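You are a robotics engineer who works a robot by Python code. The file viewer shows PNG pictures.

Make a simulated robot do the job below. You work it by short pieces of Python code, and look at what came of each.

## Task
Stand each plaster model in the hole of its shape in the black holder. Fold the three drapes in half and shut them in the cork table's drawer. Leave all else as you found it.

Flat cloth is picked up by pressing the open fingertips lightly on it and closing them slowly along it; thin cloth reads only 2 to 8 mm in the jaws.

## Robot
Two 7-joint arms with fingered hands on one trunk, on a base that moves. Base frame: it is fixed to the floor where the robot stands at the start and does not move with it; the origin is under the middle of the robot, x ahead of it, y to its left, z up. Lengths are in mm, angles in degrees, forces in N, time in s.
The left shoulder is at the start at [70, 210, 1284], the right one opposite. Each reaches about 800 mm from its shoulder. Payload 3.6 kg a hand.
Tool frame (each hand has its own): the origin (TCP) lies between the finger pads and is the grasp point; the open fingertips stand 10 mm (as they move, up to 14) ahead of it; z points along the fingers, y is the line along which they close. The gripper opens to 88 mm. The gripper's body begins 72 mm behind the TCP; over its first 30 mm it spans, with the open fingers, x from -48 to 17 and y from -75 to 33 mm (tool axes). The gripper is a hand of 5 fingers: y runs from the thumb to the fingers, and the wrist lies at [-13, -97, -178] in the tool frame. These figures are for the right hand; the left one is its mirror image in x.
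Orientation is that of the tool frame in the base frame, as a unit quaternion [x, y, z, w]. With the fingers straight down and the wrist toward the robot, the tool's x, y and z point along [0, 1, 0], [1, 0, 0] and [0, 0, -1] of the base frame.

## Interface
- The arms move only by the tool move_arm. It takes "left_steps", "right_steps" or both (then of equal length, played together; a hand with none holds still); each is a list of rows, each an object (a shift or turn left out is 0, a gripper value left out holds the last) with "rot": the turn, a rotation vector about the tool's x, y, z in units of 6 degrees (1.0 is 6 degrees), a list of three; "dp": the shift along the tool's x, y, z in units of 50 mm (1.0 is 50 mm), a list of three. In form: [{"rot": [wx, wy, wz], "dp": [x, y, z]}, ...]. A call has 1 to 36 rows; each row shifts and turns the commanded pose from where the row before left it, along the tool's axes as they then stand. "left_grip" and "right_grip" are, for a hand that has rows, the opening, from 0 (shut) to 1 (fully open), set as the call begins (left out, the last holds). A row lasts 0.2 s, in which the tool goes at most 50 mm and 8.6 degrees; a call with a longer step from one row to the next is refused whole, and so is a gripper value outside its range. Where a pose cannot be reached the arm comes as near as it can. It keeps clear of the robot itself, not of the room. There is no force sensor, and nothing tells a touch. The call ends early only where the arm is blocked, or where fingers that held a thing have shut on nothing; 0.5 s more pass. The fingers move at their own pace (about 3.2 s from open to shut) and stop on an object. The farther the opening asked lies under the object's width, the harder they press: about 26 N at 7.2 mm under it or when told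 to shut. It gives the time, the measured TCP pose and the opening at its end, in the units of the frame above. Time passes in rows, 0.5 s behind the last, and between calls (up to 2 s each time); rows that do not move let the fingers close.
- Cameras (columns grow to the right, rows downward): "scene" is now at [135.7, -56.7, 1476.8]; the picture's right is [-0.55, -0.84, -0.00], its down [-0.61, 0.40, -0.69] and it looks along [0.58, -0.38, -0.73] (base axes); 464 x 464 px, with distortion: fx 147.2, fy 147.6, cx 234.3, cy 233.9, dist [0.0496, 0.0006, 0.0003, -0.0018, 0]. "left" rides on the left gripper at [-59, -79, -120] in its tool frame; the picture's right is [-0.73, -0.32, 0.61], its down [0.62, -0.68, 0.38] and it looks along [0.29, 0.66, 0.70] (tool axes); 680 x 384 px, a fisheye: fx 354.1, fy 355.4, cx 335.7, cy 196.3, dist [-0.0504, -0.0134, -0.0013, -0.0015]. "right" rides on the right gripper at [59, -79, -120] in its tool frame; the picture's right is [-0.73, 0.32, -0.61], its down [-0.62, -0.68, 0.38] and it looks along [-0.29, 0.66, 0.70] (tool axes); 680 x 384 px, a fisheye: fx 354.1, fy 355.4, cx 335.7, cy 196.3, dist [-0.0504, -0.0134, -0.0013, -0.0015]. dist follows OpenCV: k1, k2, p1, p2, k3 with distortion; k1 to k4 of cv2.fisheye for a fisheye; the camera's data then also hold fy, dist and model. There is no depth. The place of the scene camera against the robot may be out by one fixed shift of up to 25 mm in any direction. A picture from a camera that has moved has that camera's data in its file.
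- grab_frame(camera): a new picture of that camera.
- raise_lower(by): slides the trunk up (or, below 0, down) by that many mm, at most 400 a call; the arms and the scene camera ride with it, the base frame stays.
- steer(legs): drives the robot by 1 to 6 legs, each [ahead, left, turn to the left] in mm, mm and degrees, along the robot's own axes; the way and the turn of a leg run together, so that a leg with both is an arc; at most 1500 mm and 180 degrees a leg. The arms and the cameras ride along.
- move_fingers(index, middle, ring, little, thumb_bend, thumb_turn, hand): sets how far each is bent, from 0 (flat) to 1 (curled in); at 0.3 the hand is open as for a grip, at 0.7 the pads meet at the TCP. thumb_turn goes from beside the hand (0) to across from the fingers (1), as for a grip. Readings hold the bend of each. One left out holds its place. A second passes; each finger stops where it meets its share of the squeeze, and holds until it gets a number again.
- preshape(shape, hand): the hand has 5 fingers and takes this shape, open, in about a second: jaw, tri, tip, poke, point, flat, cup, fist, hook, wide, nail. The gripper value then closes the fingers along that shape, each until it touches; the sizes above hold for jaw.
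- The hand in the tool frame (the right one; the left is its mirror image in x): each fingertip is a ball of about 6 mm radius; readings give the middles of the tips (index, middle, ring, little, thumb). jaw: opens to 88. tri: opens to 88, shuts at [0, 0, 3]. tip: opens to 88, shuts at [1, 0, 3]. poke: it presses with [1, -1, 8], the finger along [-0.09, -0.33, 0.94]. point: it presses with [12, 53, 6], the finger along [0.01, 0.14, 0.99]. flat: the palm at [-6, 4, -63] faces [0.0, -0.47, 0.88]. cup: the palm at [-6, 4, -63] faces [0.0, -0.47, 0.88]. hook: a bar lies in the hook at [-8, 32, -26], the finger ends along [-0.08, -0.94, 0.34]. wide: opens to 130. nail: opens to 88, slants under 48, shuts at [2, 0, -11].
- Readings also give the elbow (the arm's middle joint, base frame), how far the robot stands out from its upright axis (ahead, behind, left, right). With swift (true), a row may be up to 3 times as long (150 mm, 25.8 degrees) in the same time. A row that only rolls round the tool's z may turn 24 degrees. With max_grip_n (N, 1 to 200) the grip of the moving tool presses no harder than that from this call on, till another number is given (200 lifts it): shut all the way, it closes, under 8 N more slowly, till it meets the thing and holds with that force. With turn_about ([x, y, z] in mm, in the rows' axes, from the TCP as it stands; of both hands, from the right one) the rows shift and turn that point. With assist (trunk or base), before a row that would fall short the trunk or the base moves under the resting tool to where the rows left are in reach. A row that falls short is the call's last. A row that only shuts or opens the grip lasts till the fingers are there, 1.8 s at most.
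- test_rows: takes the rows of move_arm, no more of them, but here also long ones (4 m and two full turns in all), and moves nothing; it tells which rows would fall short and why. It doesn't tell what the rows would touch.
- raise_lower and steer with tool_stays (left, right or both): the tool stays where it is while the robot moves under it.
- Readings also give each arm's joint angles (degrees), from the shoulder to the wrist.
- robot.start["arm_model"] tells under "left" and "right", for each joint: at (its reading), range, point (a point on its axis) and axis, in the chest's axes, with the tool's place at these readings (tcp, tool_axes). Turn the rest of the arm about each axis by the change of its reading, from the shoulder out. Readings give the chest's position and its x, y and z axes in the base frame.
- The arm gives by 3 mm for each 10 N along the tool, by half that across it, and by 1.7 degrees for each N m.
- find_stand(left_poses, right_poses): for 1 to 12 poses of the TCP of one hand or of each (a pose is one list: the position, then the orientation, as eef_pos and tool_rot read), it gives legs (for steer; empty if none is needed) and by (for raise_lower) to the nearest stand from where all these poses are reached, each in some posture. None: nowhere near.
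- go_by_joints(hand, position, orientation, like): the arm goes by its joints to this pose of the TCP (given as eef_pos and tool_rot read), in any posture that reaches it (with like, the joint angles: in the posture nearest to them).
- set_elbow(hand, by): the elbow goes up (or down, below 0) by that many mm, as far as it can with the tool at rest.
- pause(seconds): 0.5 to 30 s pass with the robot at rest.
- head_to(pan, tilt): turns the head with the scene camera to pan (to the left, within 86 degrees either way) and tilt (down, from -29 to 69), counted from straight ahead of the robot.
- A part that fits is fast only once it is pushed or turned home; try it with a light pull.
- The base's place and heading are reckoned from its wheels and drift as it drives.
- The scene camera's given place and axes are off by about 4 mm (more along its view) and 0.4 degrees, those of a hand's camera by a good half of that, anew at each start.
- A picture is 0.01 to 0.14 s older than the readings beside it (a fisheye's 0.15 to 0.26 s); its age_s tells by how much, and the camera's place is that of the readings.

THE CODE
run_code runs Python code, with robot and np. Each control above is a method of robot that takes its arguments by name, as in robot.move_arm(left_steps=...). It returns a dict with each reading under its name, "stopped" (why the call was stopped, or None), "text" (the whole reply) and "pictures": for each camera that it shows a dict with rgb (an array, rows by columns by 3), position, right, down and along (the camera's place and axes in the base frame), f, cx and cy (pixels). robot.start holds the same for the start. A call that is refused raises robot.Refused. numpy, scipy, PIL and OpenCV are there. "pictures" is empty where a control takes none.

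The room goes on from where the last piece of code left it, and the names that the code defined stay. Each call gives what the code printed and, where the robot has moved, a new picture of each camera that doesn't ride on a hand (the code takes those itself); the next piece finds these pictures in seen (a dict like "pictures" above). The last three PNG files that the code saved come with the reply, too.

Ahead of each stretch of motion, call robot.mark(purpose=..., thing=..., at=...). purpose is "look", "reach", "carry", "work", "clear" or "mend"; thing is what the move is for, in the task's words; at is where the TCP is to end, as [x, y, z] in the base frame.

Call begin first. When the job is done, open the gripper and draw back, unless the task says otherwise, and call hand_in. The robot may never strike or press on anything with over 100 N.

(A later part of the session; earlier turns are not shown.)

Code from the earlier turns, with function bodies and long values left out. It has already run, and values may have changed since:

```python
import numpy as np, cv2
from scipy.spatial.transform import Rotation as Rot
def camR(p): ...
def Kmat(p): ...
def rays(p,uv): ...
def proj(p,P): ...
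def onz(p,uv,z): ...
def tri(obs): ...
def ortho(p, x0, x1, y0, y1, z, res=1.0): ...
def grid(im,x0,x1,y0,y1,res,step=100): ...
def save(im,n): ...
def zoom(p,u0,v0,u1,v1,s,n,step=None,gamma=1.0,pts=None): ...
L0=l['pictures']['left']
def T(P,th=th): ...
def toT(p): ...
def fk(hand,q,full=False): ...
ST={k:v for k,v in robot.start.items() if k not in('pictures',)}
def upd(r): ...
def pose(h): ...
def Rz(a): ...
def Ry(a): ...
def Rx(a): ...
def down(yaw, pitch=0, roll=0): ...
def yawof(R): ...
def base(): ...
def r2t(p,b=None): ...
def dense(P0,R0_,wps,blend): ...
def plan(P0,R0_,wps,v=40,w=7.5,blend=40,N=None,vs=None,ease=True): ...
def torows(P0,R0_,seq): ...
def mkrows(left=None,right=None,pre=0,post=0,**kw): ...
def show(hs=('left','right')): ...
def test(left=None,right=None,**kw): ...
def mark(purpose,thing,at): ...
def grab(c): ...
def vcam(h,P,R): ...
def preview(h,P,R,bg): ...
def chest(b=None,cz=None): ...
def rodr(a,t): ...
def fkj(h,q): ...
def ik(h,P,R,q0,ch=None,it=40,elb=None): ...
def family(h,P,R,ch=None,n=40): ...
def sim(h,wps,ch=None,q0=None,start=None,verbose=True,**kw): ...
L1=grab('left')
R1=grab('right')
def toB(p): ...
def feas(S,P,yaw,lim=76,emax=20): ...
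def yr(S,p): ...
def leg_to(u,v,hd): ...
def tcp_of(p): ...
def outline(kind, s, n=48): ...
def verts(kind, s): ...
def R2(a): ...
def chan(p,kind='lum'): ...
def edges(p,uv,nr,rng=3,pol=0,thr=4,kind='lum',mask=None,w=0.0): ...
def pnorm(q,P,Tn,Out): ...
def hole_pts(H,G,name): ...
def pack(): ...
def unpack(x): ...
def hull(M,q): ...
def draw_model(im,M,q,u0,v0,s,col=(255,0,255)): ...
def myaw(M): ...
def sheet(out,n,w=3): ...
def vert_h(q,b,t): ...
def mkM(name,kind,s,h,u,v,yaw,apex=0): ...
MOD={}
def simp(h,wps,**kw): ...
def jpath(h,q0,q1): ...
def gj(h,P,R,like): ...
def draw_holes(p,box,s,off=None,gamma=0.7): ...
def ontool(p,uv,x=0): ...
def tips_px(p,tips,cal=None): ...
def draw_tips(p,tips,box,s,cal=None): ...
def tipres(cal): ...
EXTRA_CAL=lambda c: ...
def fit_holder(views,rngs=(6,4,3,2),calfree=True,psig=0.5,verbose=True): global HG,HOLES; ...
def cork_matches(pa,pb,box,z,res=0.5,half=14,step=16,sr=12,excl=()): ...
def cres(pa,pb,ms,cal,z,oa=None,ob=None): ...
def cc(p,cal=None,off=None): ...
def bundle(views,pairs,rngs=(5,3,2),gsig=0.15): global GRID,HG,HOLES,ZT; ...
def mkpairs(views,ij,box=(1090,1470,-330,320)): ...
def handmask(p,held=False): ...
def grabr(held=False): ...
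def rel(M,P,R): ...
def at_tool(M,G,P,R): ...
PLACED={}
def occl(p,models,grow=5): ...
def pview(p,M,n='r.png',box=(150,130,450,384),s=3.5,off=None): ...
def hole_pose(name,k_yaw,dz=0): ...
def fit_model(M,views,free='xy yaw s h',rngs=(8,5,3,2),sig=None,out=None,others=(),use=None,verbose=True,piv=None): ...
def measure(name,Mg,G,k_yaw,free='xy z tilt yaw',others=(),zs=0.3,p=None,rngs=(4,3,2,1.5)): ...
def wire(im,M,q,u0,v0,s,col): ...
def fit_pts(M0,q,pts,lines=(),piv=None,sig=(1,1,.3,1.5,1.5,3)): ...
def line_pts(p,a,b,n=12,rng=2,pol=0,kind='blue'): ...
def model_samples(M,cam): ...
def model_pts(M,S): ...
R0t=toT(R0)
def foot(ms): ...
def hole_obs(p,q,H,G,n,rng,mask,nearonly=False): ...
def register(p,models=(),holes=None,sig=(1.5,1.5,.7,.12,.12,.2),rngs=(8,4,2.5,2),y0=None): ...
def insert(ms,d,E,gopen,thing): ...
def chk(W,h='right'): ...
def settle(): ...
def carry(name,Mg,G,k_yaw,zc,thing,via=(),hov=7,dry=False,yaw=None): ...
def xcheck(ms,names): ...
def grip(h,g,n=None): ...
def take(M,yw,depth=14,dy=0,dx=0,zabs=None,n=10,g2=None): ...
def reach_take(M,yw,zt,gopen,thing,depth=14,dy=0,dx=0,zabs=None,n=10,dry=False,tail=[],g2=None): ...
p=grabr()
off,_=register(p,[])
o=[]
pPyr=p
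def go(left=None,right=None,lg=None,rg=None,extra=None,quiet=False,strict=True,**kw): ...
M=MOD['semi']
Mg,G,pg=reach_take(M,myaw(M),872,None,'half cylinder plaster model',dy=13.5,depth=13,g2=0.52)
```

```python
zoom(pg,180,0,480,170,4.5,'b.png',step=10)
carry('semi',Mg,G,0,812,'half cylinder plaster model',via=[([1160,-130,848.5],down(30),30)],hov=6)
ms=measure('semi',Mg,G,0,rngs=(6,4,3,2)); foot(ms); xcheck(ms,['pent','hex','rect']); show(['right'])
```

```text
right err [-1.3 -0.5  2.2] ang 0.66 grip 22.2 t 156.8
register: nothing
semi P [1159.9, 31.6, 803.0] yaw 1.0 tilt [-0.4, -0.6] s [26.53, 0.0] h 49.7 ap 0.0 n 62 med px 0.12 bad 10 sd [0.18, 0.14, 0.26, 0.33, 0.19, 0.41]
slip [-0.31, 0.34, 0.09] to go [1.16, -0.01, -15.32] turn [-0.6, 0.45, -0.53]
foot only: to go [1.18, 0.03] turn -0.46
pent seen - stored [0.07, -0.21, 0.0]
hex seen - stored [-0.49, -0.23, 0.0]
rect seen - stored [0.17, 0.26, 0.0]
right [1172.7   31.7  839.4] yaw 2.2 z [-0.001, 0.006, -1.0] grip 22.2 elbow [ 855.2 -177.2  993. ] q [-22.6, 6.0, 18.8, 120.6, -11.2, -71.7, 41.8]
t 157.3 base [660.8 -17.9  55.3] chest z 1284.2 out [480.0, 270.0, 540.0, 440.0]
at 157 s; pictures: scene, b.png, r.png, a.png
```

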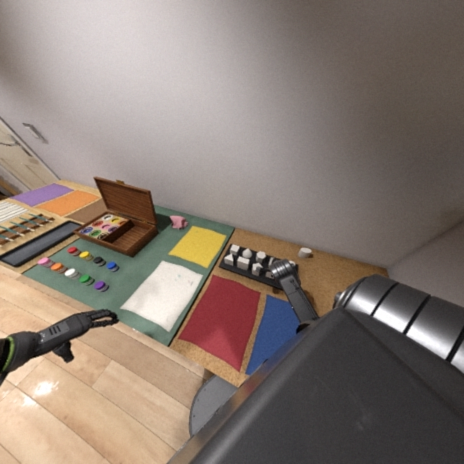

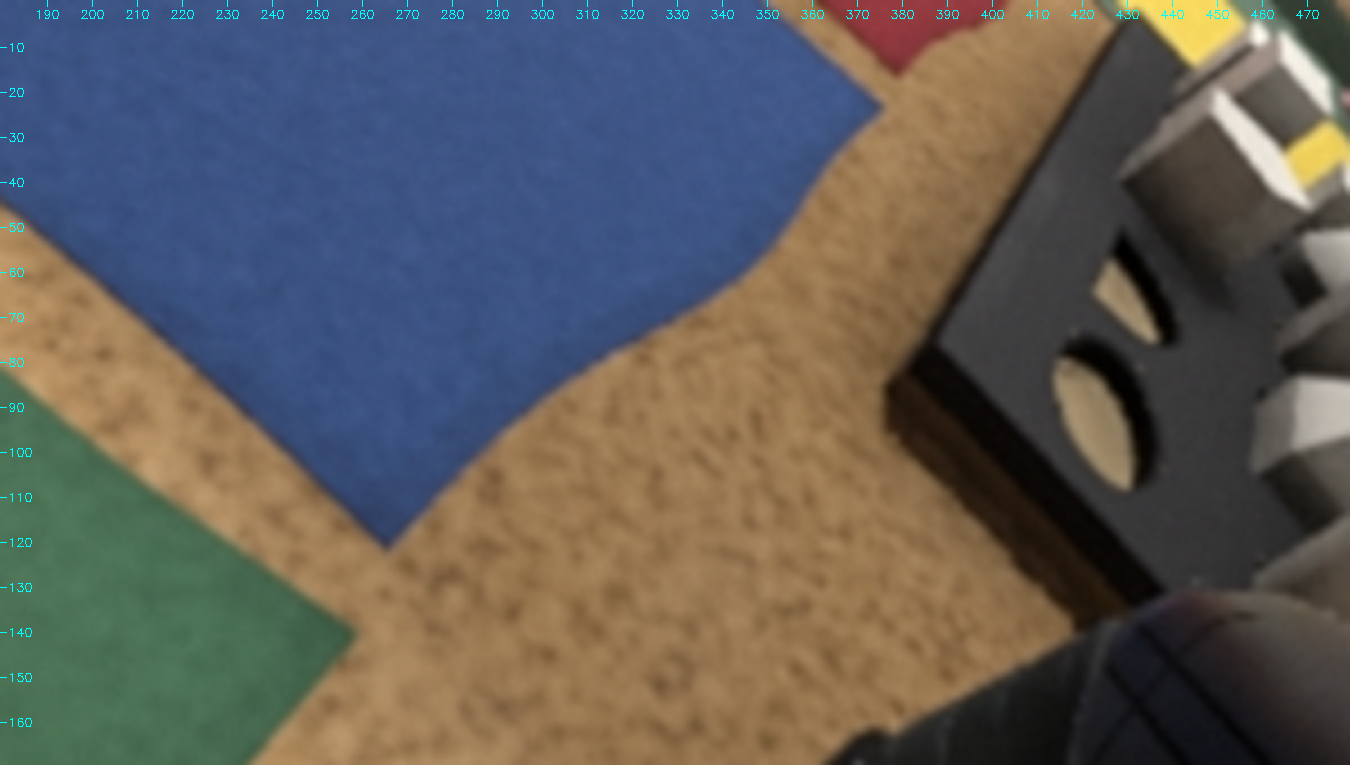

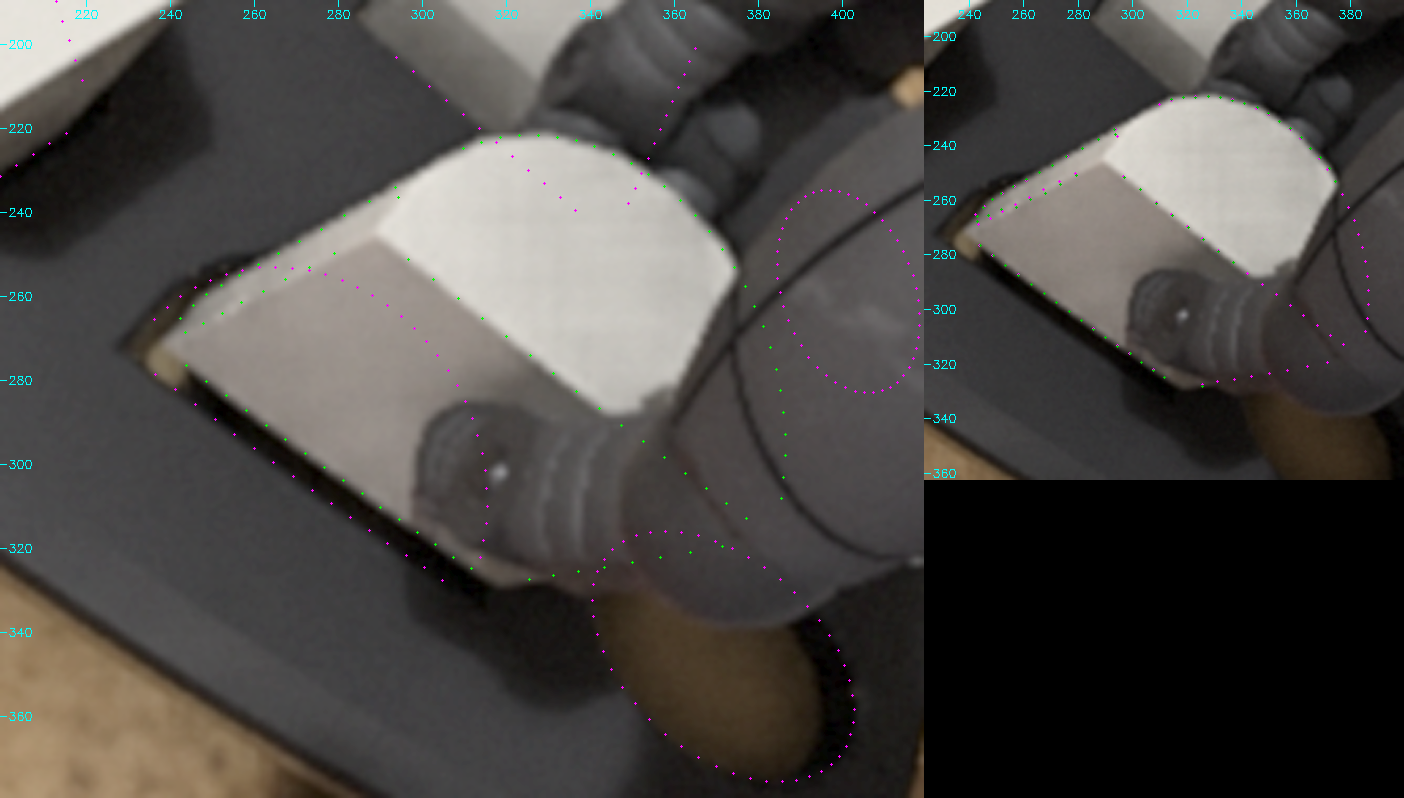

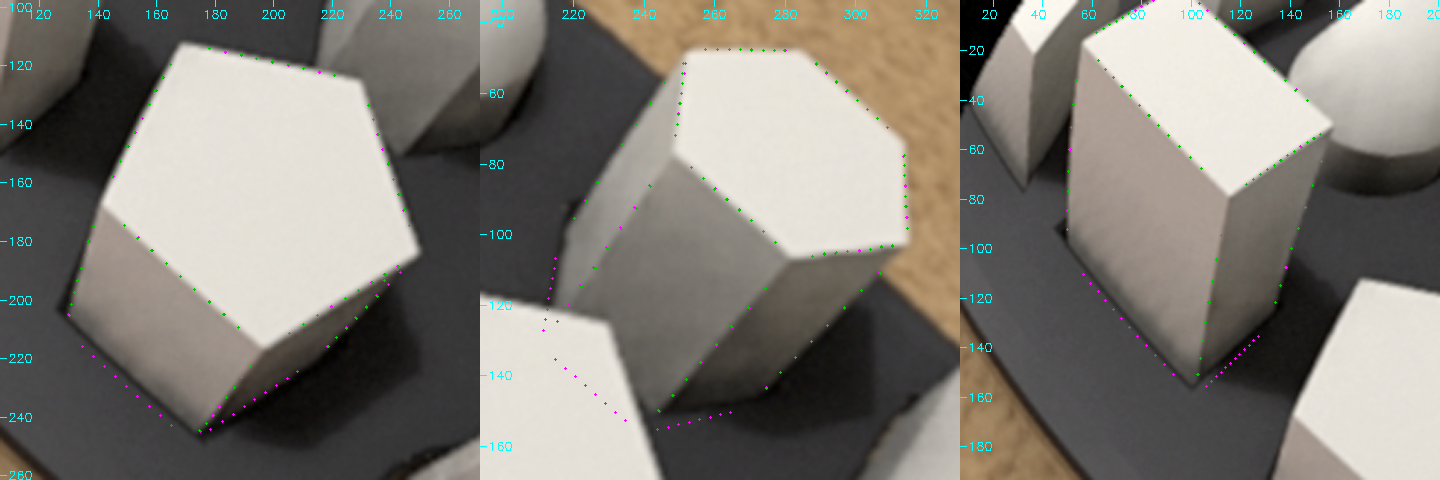

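```python
pFlat=pg
insert(ms,[1.05,-0.05,ms['d'][2]],[0,0,-0.5],0.47,'half cylinder plaster model')
o=[]
m=fit_model(PLACED['pyr'],[pPyr,dict(p=pFlat,mmask=pFlat['mask']|occl(pFlat,[PLACED['cyl']],3)),dict(p=ms['p'],mmask=handmask(ms['p'])|occl(ms['p'],[ms['M']],3))],free='xy z yaw tilt s apex',sig=dict(z=3,xy=1,yaw=2,tilt=2,s=.5,apex=2),use=('top','crease','sil'),rngs=(5,3,2),out=o); sheet(o,'a.png')
```

```text
stopped None err [-0.1  0.5  0.5]
register: nothing
semi P [1160.8, 32.0, 787.8] yaw 0.5 tilt [-0.4, -0.5] s [26.53, 0.0] h 49.7 ap 0.0 n 43 med px 0.14 bad 7 sd [0.12]
right width 41.1 tips [[7.9, 25.7, 3.3], [-6.8, 27.7, 3.0], [0.3, -28.0, 1.6]] t 160.8
register: nothing
semi P [1160.5, 31.5, 787.3] yaw 2.0 tilt [0.0, 0.0] s [26.53, 0.0] h 49.7 ap 0.0 n 43 med px 0.21 bad 9 sd [0.47, 0.24, 0.62, 0.62]
pyr P [1247.9, 31.7, 788.0] yaw 0.6 tilt [1.0, -0.3] s [25.07] h 21.8 ap 45.9 n 147 med px 0.30 bad 36 sd [0.25, 0.29, 0.26, 0.35, 0.36, 0.22, 0.19, 0.53]
at 161 s; pictures: scene, r.png, a.png
```

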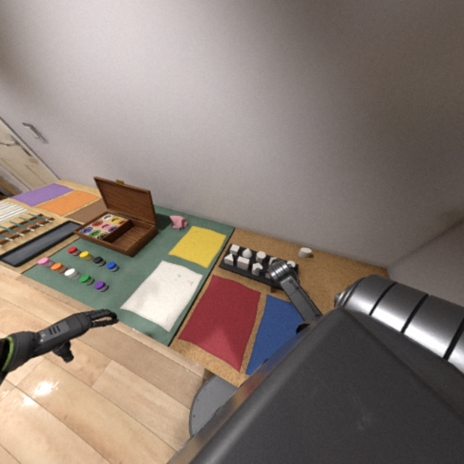

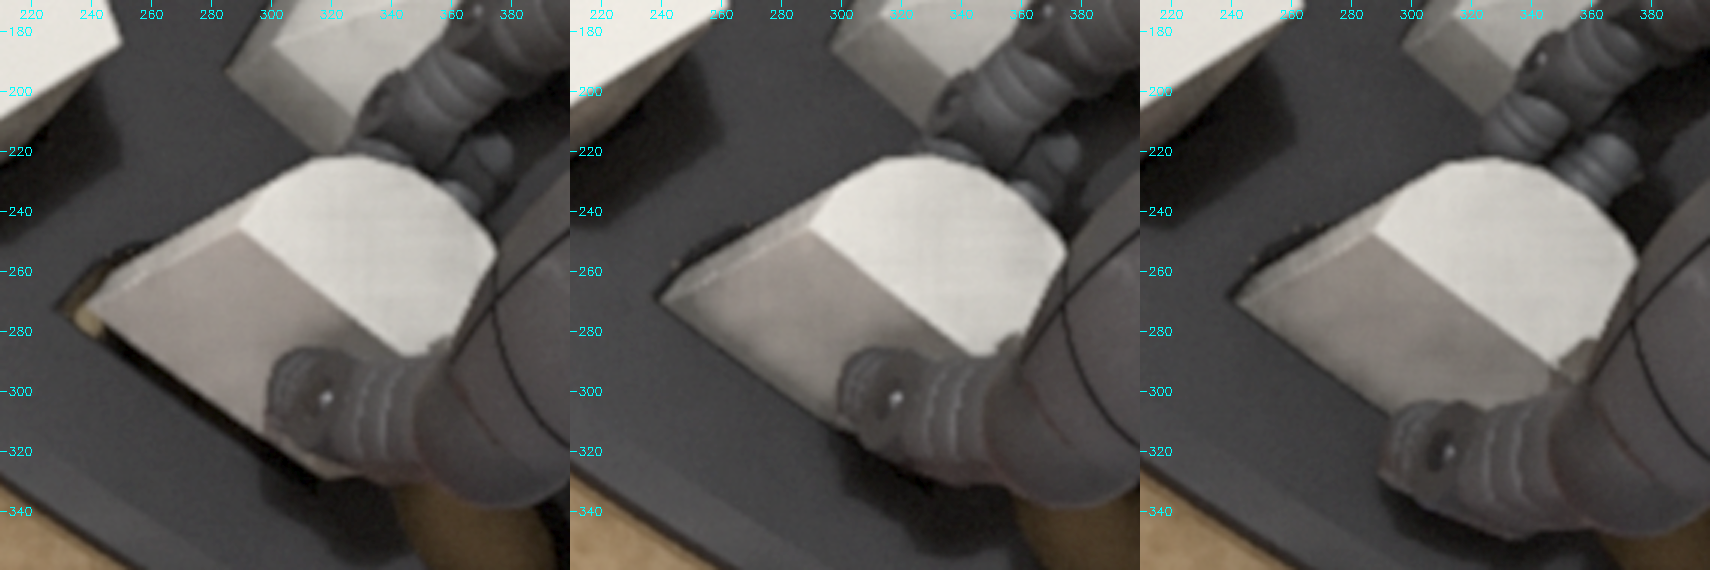

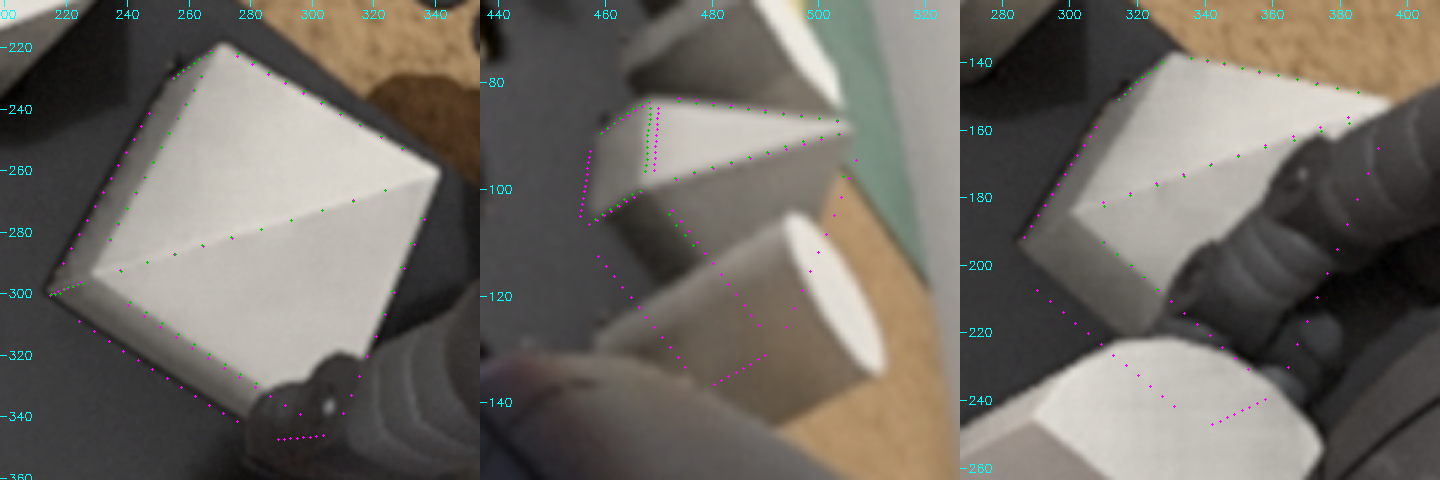

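```python
PLACED['pyr']=m; M=MOD['ell']
reach_take(M,myaw(M),873,0.6,'',dry=True,tail=[([1375,-106,848],down(13)),([1175,-145,848],down(5),45),([1175,-42,848],down(0)),([1175,-42,825],down(0))])
Mg,G,pg=reach_take(M,myaw(M),873,0.6,'oval plaster model',dy=0,depth=13); show(['right'])
```

```text
[1174.   32.  873.] yaw    2 err 0.0 q [-23.  14.  16. 126.  -8. -80.  48.] elb [ 887. -201. 1002.] margin j6 1
   [1375. -106.  873.] yaw   13 err 0.0 q [-23.  42.  35.  86.  36. -53.  17.] elb [1015. -253. 1075.] margin j6 3
   [1375. -106.  845.] yaw   13 err 0.0 q [-21.  41.  32.  81.  36. -49.  16.] elb [1014. -245. 1068.] margin j6 32
   [1375. -106.  815.] yaw   13 err 0.0 q [-18.  40.  29.  75.  35. -45.  14.] elb [1015. -234. 1060.] margin j6 36
   [1375 -106  848] yaw   13 err 0.0 q [-21.  41.  32.  82.  36. -50.  17.] elb [1014. -246. 1069.] margin j6 31
   [1175 -145  848] yaw    5 err 0.0 q [-48.  11.  41. 121.  18. -53.  30.] elb [ 818. -290. 1067.] margin j1 18
   [1175  -42  848] yaw    0 err 0.0 q [-31.   6.  29. 124.  -2. -68.  38.] elb [ 834. -215. 1010.] margin j6 13
   [1175  -42  825] yaw    0 err 0.0 q [-30.   5.  28. 120.  -4. -64.  38.] elb [ 831. -211. 1009.] margin j6 17
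every row is in reach
right err [-0.1 -1.4 -1. ] ang 0.27 grip 51.3 t 163.4
ell P [1375.5, -106.6, 778.8] yaw 14.1 tilt [0.0, 0.0] s [15.91, 27.78] h 50.7 ap 0.0 n 62 med px 0.13 bad 8 sd [0.21, 0.22, 0.59, 0.11, 0.22, 0.32]
right err [ 0.1  0.3 -0. ] ang 0.25 grip 51.3 t 165.3
right width 25.2 tips [[7.5, 18.1, 2.8], [-8.6, 17.5, 3.1], [0.4, -21.6, 2.9]] t 167.4
ell P [1376.0, -106.4, 778.9] yaw 13.9 tilt [0.2, 0.1] s [15.91, 27.78] h 50.7 ap 0.0 n 49 med px 0.15 bad 2 sd [0.24, 0.16, 0.27, 0.24, 0.21, 0.68]
in hand [-0.6  0.2 37.8]
right [1375.5 -106.2  816.7] yaw 14.0 z [0.002, 0.004, -1.0] grip 25.2 elbow [1013.4 -237.7 1060. ] q [-19.0, 39.3, 30.0, 76.7, 35.7, -44.7, 13.1]
t 167.4 base [660.8 -17.9  55.3] chest z 1283.7 out [480.0, 270.0, 540.0, 690.0]
at 167 s; pictures: scene, b.png, a.png
```

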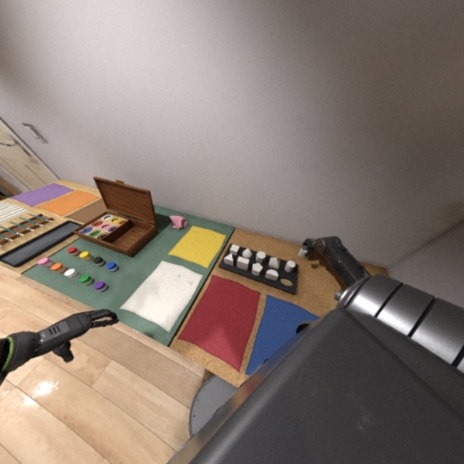

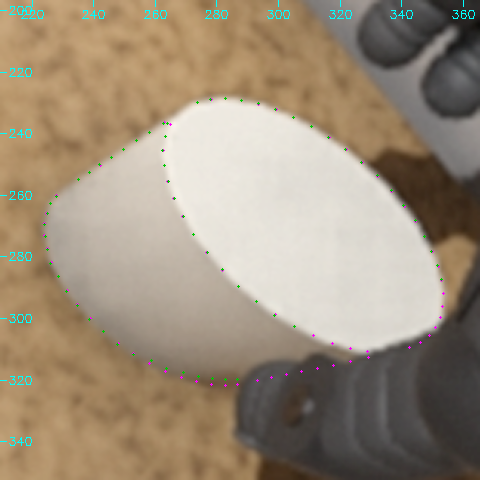

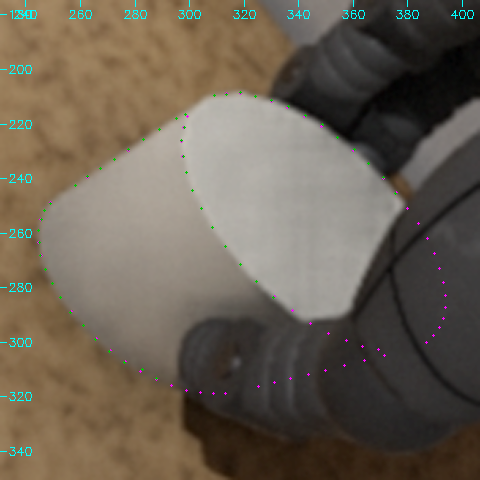

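```python
carry('ell',Mg,G,0,810,'oval plaster model',via=[([1172,-145,848],down(4),40)],hov=6)
ms=measure('ell',Mg,G,0,rngs=(6,4,3,2)); foot(ms); xcheck(ms,['semi','pent','pyr']); show(['right'])
```

```text
right err [-0.8 -0.4 -0.7] ang 0.26 grip 24.9 t 170.9
register [-0.24, -0.16, -0.01, -0.0, 0.0, 0.0] n {'ell': 5} rms 0.11 sd [0.57, 0.8, 0.68]
ell P [1174.3, -42.5, 800.5] yaw -0.1 tilt [0.4, 1.2] s [15.91, 27.78] h 50.7 ap 0.0 n 51 med px 0.14 bad 1 sd [0.22, 0.1, 0.27, 0.22, 0.23, 0.65]
slip [-0.49, -0.4, 0.18] to go [0.67, 0.23, -12.85] turn [1.18, -0.38, 0.52]
foot only: to go [0.8, 0.2] turn 1.34
semi seen - stored [0.07, -0.37, 0.0]
pent seen - stored [0.03, -0.19, 0.0]
pyr seen - stored [0.02, -0.1, 0.0]
right [1174.2  -41.4  838.3] yaw 0.8 z [0.003, -0.002, -1.0] grip 24.9 elbow [ 853.6 -245.9 1026. ] q [-35.0, 12.8, 24.2, 123.0, -2.6, -66.3, 46.8]
t 171.4 base [660.8 -17.9  55.3] chest z 1283.7 out [480.0, 270.0, 540.0, 480.0]
at 171 s; pictures: scene, r.png, a.png
```

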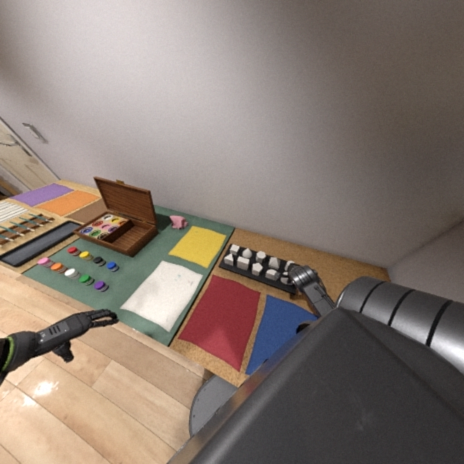

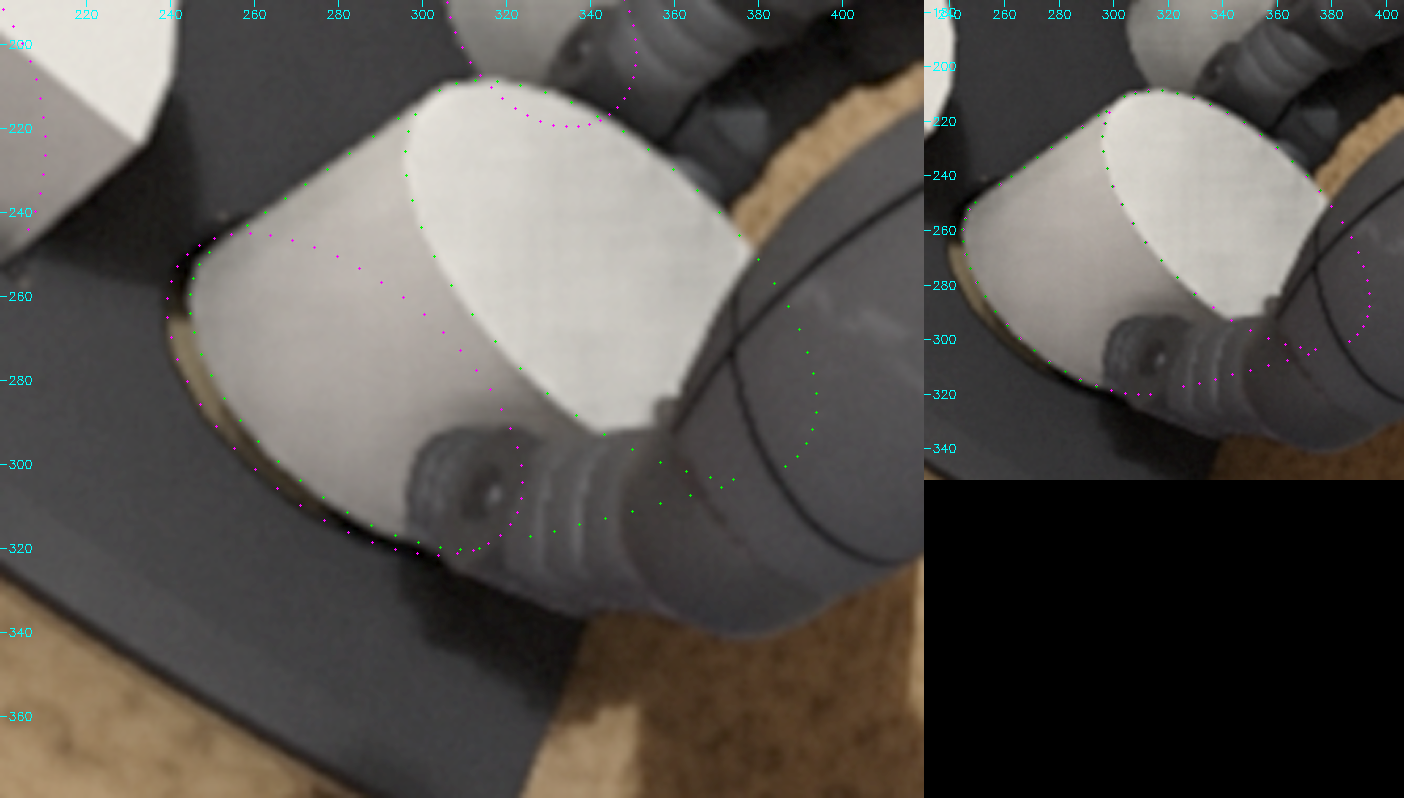

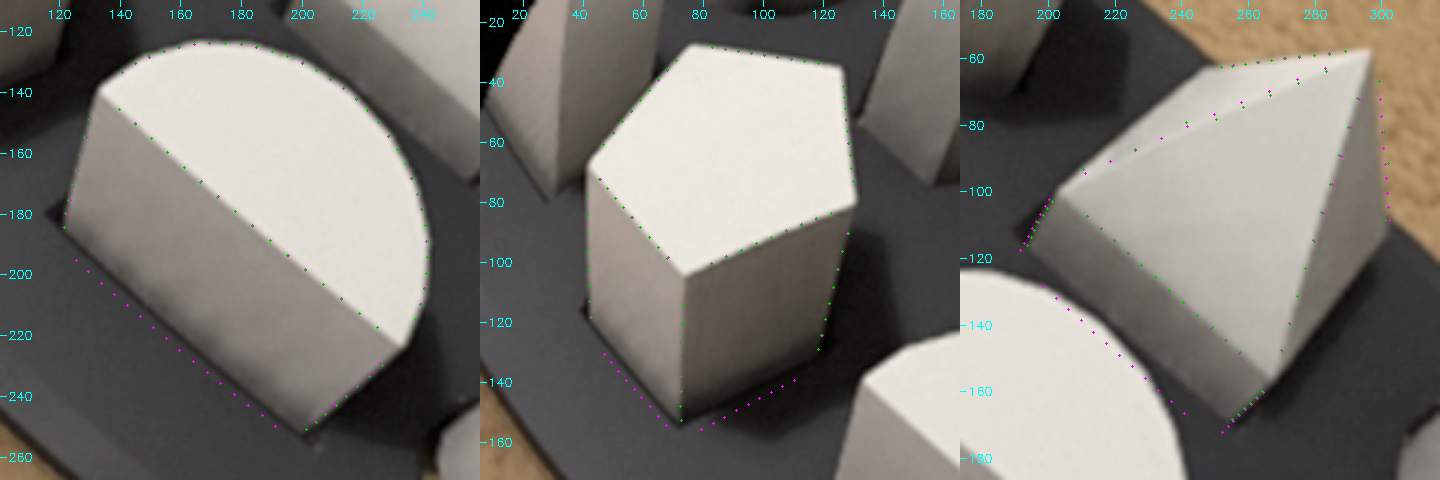

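```python
insert(ms,[0.75,0.05,ms['d'][2]],[0,0,0.7],0.52,'oval plaster model')
```

```text
stopped None err [-0.2 -0.2  0.1]
register: nothing
ell P [1174.8, -42.5, 787.8] yaw 0.4 tilt [0.4, 1.2] s [15.91, 27.78] h 50.7 ap 0.0 n 34 med px 0.17 bad 1 sd [0.12]
right width 45.6 tips [[7.0, 29.2, 2.2], [-7.1, 28.8, 3.9], [0.1, -30.0, 3.2]] t 174.7
register: nothing
ell P [1174.6, -42.3, 787.4] yaw 0.9 tilt [0.0, 0.0] s [15.91, 27.78] h 50.7 ap 0.0 n 34 med px 0.12 bad 1 sd [0.49, 0.19, 0.59, 0.7]
at 175 s; pictures: scene, r.png
```

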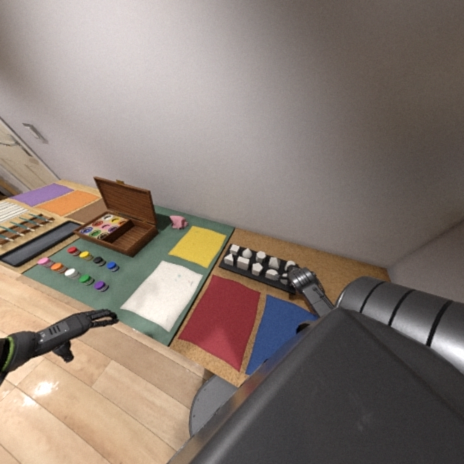

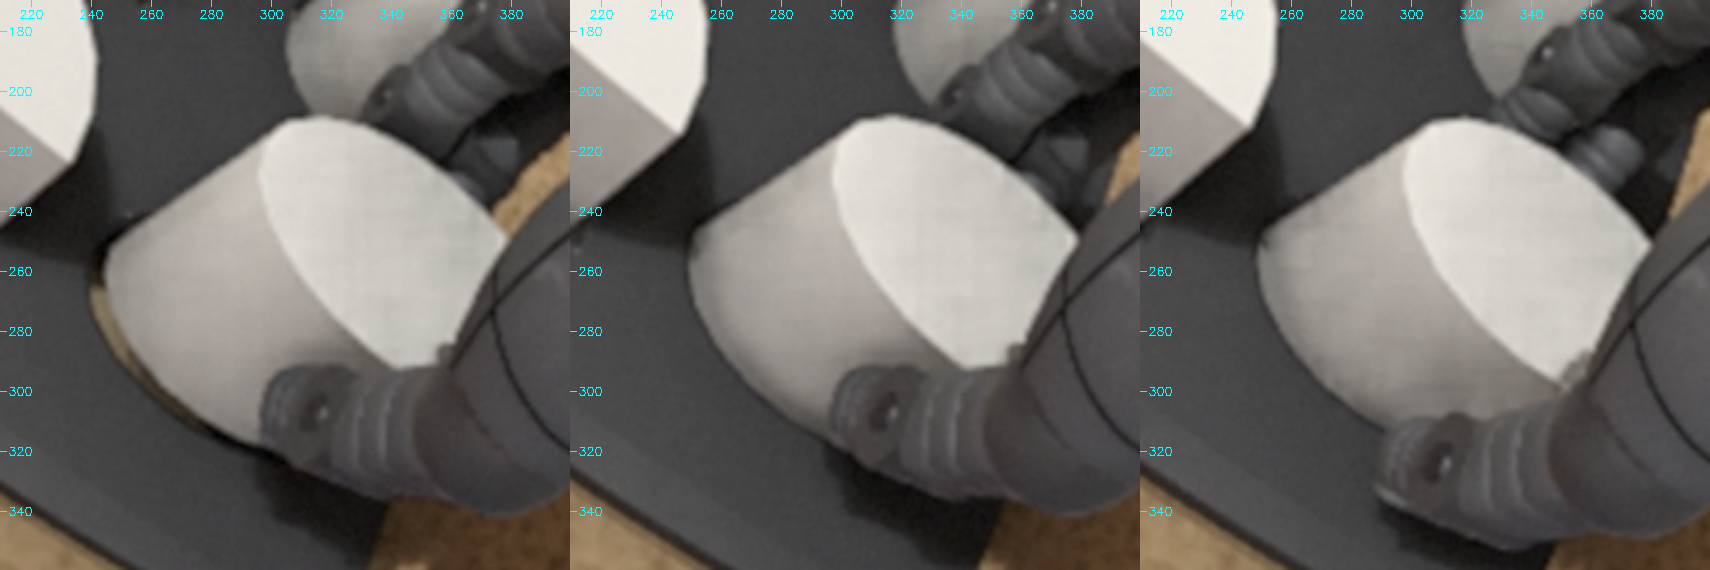

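```python
L0t=toT(L0); L0t['cam']='left'
def frontv(p,u,v0,v1,z0,z1,res=0.7):
    zs=np.arange(z1,z0,-res); vs=np.arange(v1,v0,-res); Z,V=np.meshgrid(zs,vs,indexing='ij')
    uv=proj(p,np.c_[np.full(Z.size,u),V.ravel(),Z.ravel()]).astype(np.float32)
    im=cv2.remap(p['rgb'],uv[:,0].reshape(Z.shape),uv[:,1].reshape(Z.shape),cv2.INTER_CUBIC)
    return grid((255*(im/255.)**0.7).astype(np.uint8),z0,z1,v0,v1,res,50)
save(np.vstack([frontv(cc(p),805,-540,340,620,790) for p in(R0t,R1,L1)]),'a.png')
a,b,c,d=cc(R0t),cc(R1),cc(L1),cc(L0t)
save(np.hstack([zoom(R0t,280,10,450,140,4.5,None,step=10,gamma=.7),zoom(R1,230,90,400,220,4.5,None,step=10,gamma=.7)]),'b.png')
```

```text
at 175 s; pictures: a.png, b.png
```

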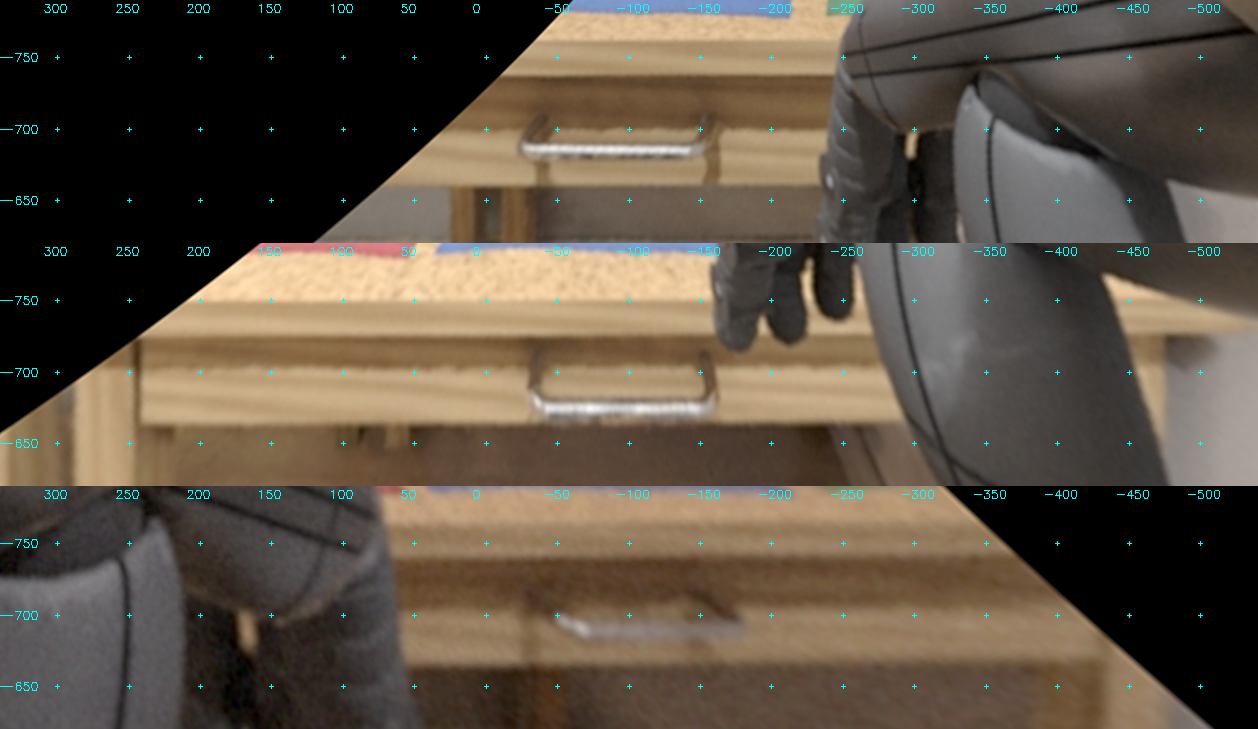

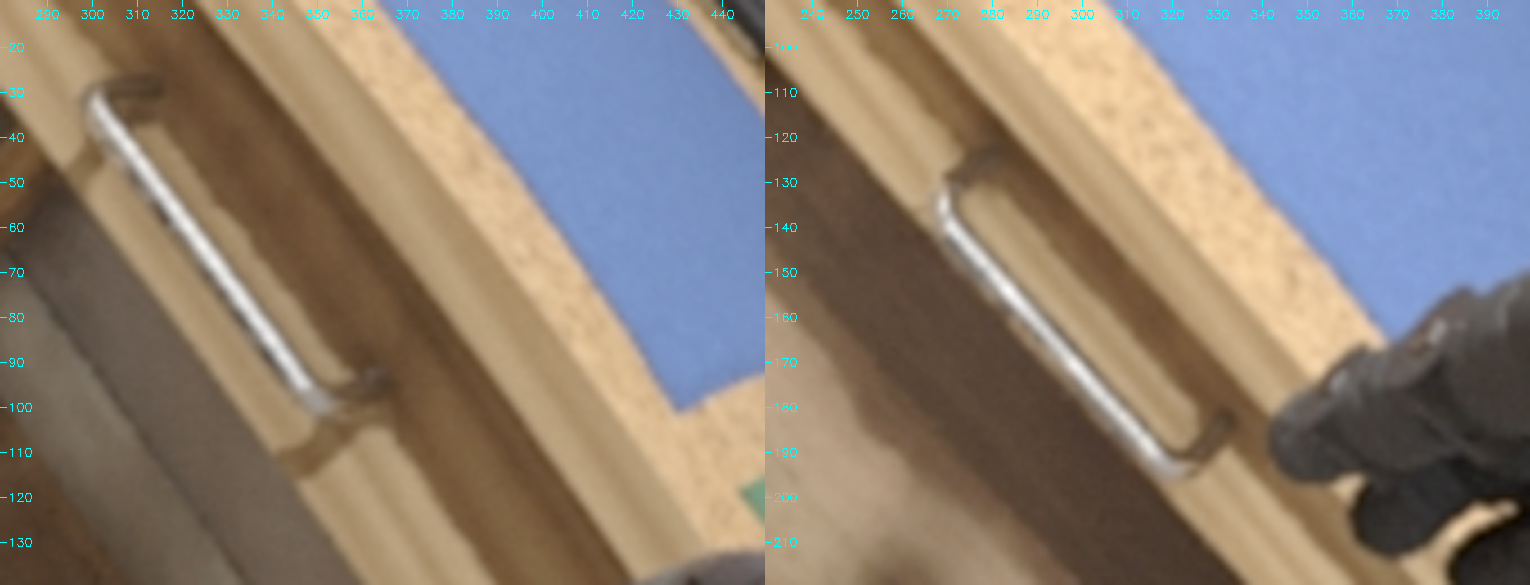

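```python
def under(dip=8,yaw=0):
    z=np.array([np.cos(np.radians(dip)),0,-np.sin(np.radians(dip))]); y=np.array([-np.sin(np.radians(dip)),0,-np.cos(np.radians(dip))]); return Rz(yaw)@np.c_[np.cross(y,z),y,z]
def fam(h,P,R,ch,n=30):
    F=[(e,q) for e,q in family(h,P,R,ch,n) if q[1]<88 and abs(q[2])<100]
    return F
for uc,vc,cz in((390,100,1284),(390,100,1224)):
    ch=chest([uc,vc,0],cz); print('==',uc,vc,cz)
    for h,P,R in(('right',[782,-100,706],under()),('right',[470,-100,706],under()),('left',[947,5,790],down(0)),('right',[947,-192,790],down(0)),('right',[947,77,790],down(0)),('left',[900,5,950],down(0)),('right',[900,77,950],down(0)),('left',[590,-65,690],down(0)),('right',[590,-265,690],down(0)),('right',[590,-10,690],down(0))):
        F=fam(h,P,R,ch); print(h,P,len(F))
        for e,q in ([F[0],F[len(F)//2]] if F else []): print('    ',np.round(e),np.round(q))
```

```text
== 390 100 1284
right [782, -100, 706] 23
     [ 377. -120.  987.] [-21.   3.  -7.  83. 163.  18.  22.]
     [ 411. -204.  996.] [ -14.   21.  -32.   83.  -38.  -29. -112.]
right [470, -100, 706] 24
     [ 398. -275. 1032.] [-12.  38. -99.  84. -65. -76. -47.]
     [ 235.   -4. 1098.] [-55. -22.  23.  84. 119. -31.  40.]
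left [947, 5, 790] 19
     [ 629.  184. 1063.] [ 33. -22. -30.  38. -28. -49.  50.]
     [ 626.  181. 1063.] [ 32. -23. -28.  38. -31. -49.  49.]
right [947, -192, 790] 22
     [ 567. -137.  998.] [ 16.   4.  13.  74.  10. -54. -17.]
     [ 607.  -51. 1021.] [ 25. -14.  44.  74.  -3. -55. -44.]
right [947, 77, 790] 20
     [ 588.  -59. 1010.] [  20.   -7.  -25.   66.  164.   55. -148.]
     [ 568.    8. 1022.] [ 17. -22.  -0.  66. -29. -48.  12.]
left [900, 5, 950] 4
     [ 746.  300. 1177.] [  70.    3.  -95.   85. -147.   80.  -90.]
     [ 747.  300. 1181.] [ 71.   3. -96.  85.  34. -80.  91.]
right [900, 77, 950] 5
     [ 718. -214. 1159.] [ 64.  25. -88. 103.  28. -80.  83.]
     [ 719. -214. 1163.] [ 65.  25. -89. 103.  29. -79.  83.]
left [590, -65, 690] 18
     [449. 208. 994.] [ -3. -14. -77.  56. 134.  68. -86.]
     [ 386.  176. 1017.] [-19. -22. -49.  56. -74. -53.  84.]
right [590, -265, 690] 25
     [409. -26. 992.] [-11. -21.  69.  94.  43. -63. -87.]
     [ 281. -171. 1040.] [-41.  10.  21.  94.  56. -28. -47.]
right [590, -10, 690] 22
     [ 376. -243. 1020.] [-21.  30. -56. 101. -43. -53.  84.]
     [ 267.  -36. 1053.] [-45. -13.  -4. 101. -17. -19.   4.]
== 390 100 1224
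right [782, -100, 706] 20
     [ 350. -121.  936.] [ -26.    3.   -6.  100.  -10.  -29. -166.]
     [370.   2. 950.] [-23. -23.  18. 100.  16. -31. 138.]
right [470, -100, 706] 9
     [ 391. -308. 1000.] [-16.  46. -97. 101. -67. -80. -56.]
     [ 223. -232. 1067.] [-61.  26. -31. 101. -99. -37. -62.]
left [947, 5, 790] 18
     [616. 191. 989.] [ 29. -20. -31.  57. -25. -62.  42.]
     [609. 182. 990.] [  27.  -23.  -26.   57.  152.   61. -141.]
right [947, -192, 790] 20
     [ 569. -127.  938.] [ 16.   2.  15.  85.   8. -66. -17.]
     [611. -35. 968.] [ 27. -17.  42.  85.  -6. -66. -42.]
right [947, 77, 790] 20
     [581. -49. 949.] [  19.   -9.  -21.   78.  164.   65. -155.]
     [563.  10. 960.] [ 16. -22.  -5.  78. -26. -60.  10.]
left [900, 5, 950] 0
right [900, 77, 950] 4
     [ 739. -218. 1170.] [ 79.  26. -96. 108.  40. -80.  89.]
     [ 740. -218. 1174.] [  80.   26.  -97.  108. -139.   80.  -91.]
left [590, -65, 690] 18
     [436. 228. 928.] [ -5. -10. -77.  75. 135.  78. -96.]
     [346. 179. 969.] [ -28.  -21.  -49.   75.  108.   56. -110.]
right [590, -265, 690] 24
     [378. -19. 941.] [-18. -22.  62. 109.  43. -68. -75.]
     [ 266. -134.  984.] [-43.   2.  31. 109.  50. -42. -45.]
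right [590, -10, 690] 19
     [ 376. -269.  975.] [-21.  36. -58. 115. -39. -62.  79.]
     [ 241.  -38. 1016.] [-52. -12.  -8. 115. -18. -28.   3.]
at 175 s; pictures: none, as the robot has not moved
```

```python
P,R=pose('right'); Pl=P+[-45,-25,75]
b0=base(); lg=leg_to(395,40,0); print(lg)
rob=lambda X:Rz(-b0[2])@(np.array(X)-[b0[0],b0[1],0])
for t in np.linspace(0,1,6):
    a=np.radians(lg[2])*t; d=Rz(np.degrees(a)/2)@np.array([lg[0]*t,lg[1]*t,0])*(np.sinc(a/2/np.pi)); c=np.array([b0[0],b0[1],0])+Rz(b0[2])@d; b=[c[0],c[1],b0[2]+lg[2]*t]
    leg=Rz(-b[2])@(np.array([810,250,0])-c); dl=np.linalg.norm(np.maximum(np.abs(leg[:2])-[110,115],0))-110
    print(np.round(b),'leg gap %.0f'%dl,'column u %.0f'%r2t([-60,-100,0],b)[0],'rtcp',np.round(r2t(rob(Pl),b)),'relb',np.round(r2t(rob([850,-260,1030]),b)),'ltcp',np.round(r2t(rob(pose('left')[0]),b)))
chk([(P+[0,0,38],R,8),(Pl,down(12,10))])
```

```text
[-216.8732579507138, 181.5726713047132, -55.3]
[661. -18.  55.] leg gap 85 column u 709 rtcp [1130.  -67.  900.] relb [ 850. -260. 1030.] ltcp [719. 457. 960.]
[605. -28.  44.] leg gap 120 column u 632 rtcp [1056. -166.  900.] relb [ 744. -301. 1030.] ltcp [754. 427. 960.]
[549. -26.  33.] leg gap 150 column u 553 rtcp [ 964. -248.  900.] relb [ 633. -322. 1030.] ltcp [782. 392. 960.]
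[493. -14.  22.] leg gap 173 column u 476 rtcp [ 859. -312.  900.] relb [ 519. -321. 1030.] ltcp [802. 351. 960.]
[442.   8.  11.] leg gap 192 column u 402 rtcp [ 743. -354.  900.] relb [ 408. -297. 1030.] ltcp [815. 308. 960.]
[395.  40.   0.] leg gap 209 column u 335 rtcp [ 621. -373.  900.] relb [ 304. -253. 1030.] ltcp [819. 262. 960.]
   [1175.  -42.  863.] yaw    1 err 0.0 q [-35.  14.  26. 127.  -0. -71.  46.] elb [ 859. -251. 1029.] margin j6 10
   [1130.  -67.  900.] yaw   12 err 0.1 q [-54.   9.  28. 139.  -3. -52.  43.] elb [ 792. -300. 1085.] margin j4 5
every row is in reach
at 175 s; pictures: scene
```

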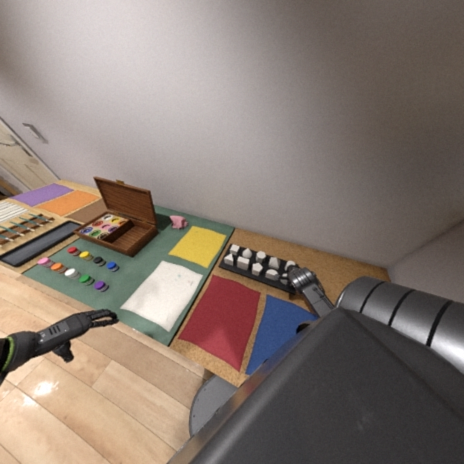

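```python
Pl=P+[-30,-15,70]
mark('clear','plaster models',Pl)
go(right=[(P+[0,0,38],R,8),(Pl,down(15))],vs=[20,30],post=1)
pH=grabr(); zoom(pH,0,0,680,384,2,'a.png'); show(['right'])
mark('reach','drawer handle',[782,-110,706])
r=upd(robot.steer(legs=[leg_to(395,40,0)])); print(r['stopped']); settle(); show()
Ld=grab('left'); Rd=grabr(); zoom(Ld,0,0,680,384,2,'l.png',gamma=.8); zoom(Rd,0,0,680,384,2,'r.png')
```

```text
right err [ 0.1 -0.5  0. ] ang 0.34 grip 45.6 t 176.2
right [1144.6  -57.5  895. ] yaw 15.2 z [0.004, 0.003, -1.0] grip 45.6 elbow [ 848.6 -305.2 1077. ] q [-49.1, 18.0, 30.3, 136.0, 11.9, -63.1, 38.3]
t 176.2 base [660.8 -17.9  55.3] chest z 1284.3 out [480.0, 270.0, 540.0, 470.0]
None
left [821.5 259.2 960.3] yaw -70.1 z [0.001, 0.003, -1.0] grip 87.9 elbow [ 545.1  496.4 1119. ] q [16.1, 56.6, -25.9, 113.7, 80.4, -67.3, -39.3]
right [ 641.1 -383.5  895.3] yaw -40.1 z [0.006, -0.001, -1.0] grip 45.6 elbow [ 268.7 -282.1 1077. ] q [-49.0, 18.1, 30.4, 136.0, 12.0, -63.2, 38.3]
t 179.4 base [397.2  35.4   0.1] chest z 1284.3 out [480.0, 270.0, 540.0, 470.0]
at 179 s; pictures: scene, a.png, l.png, r.png
```

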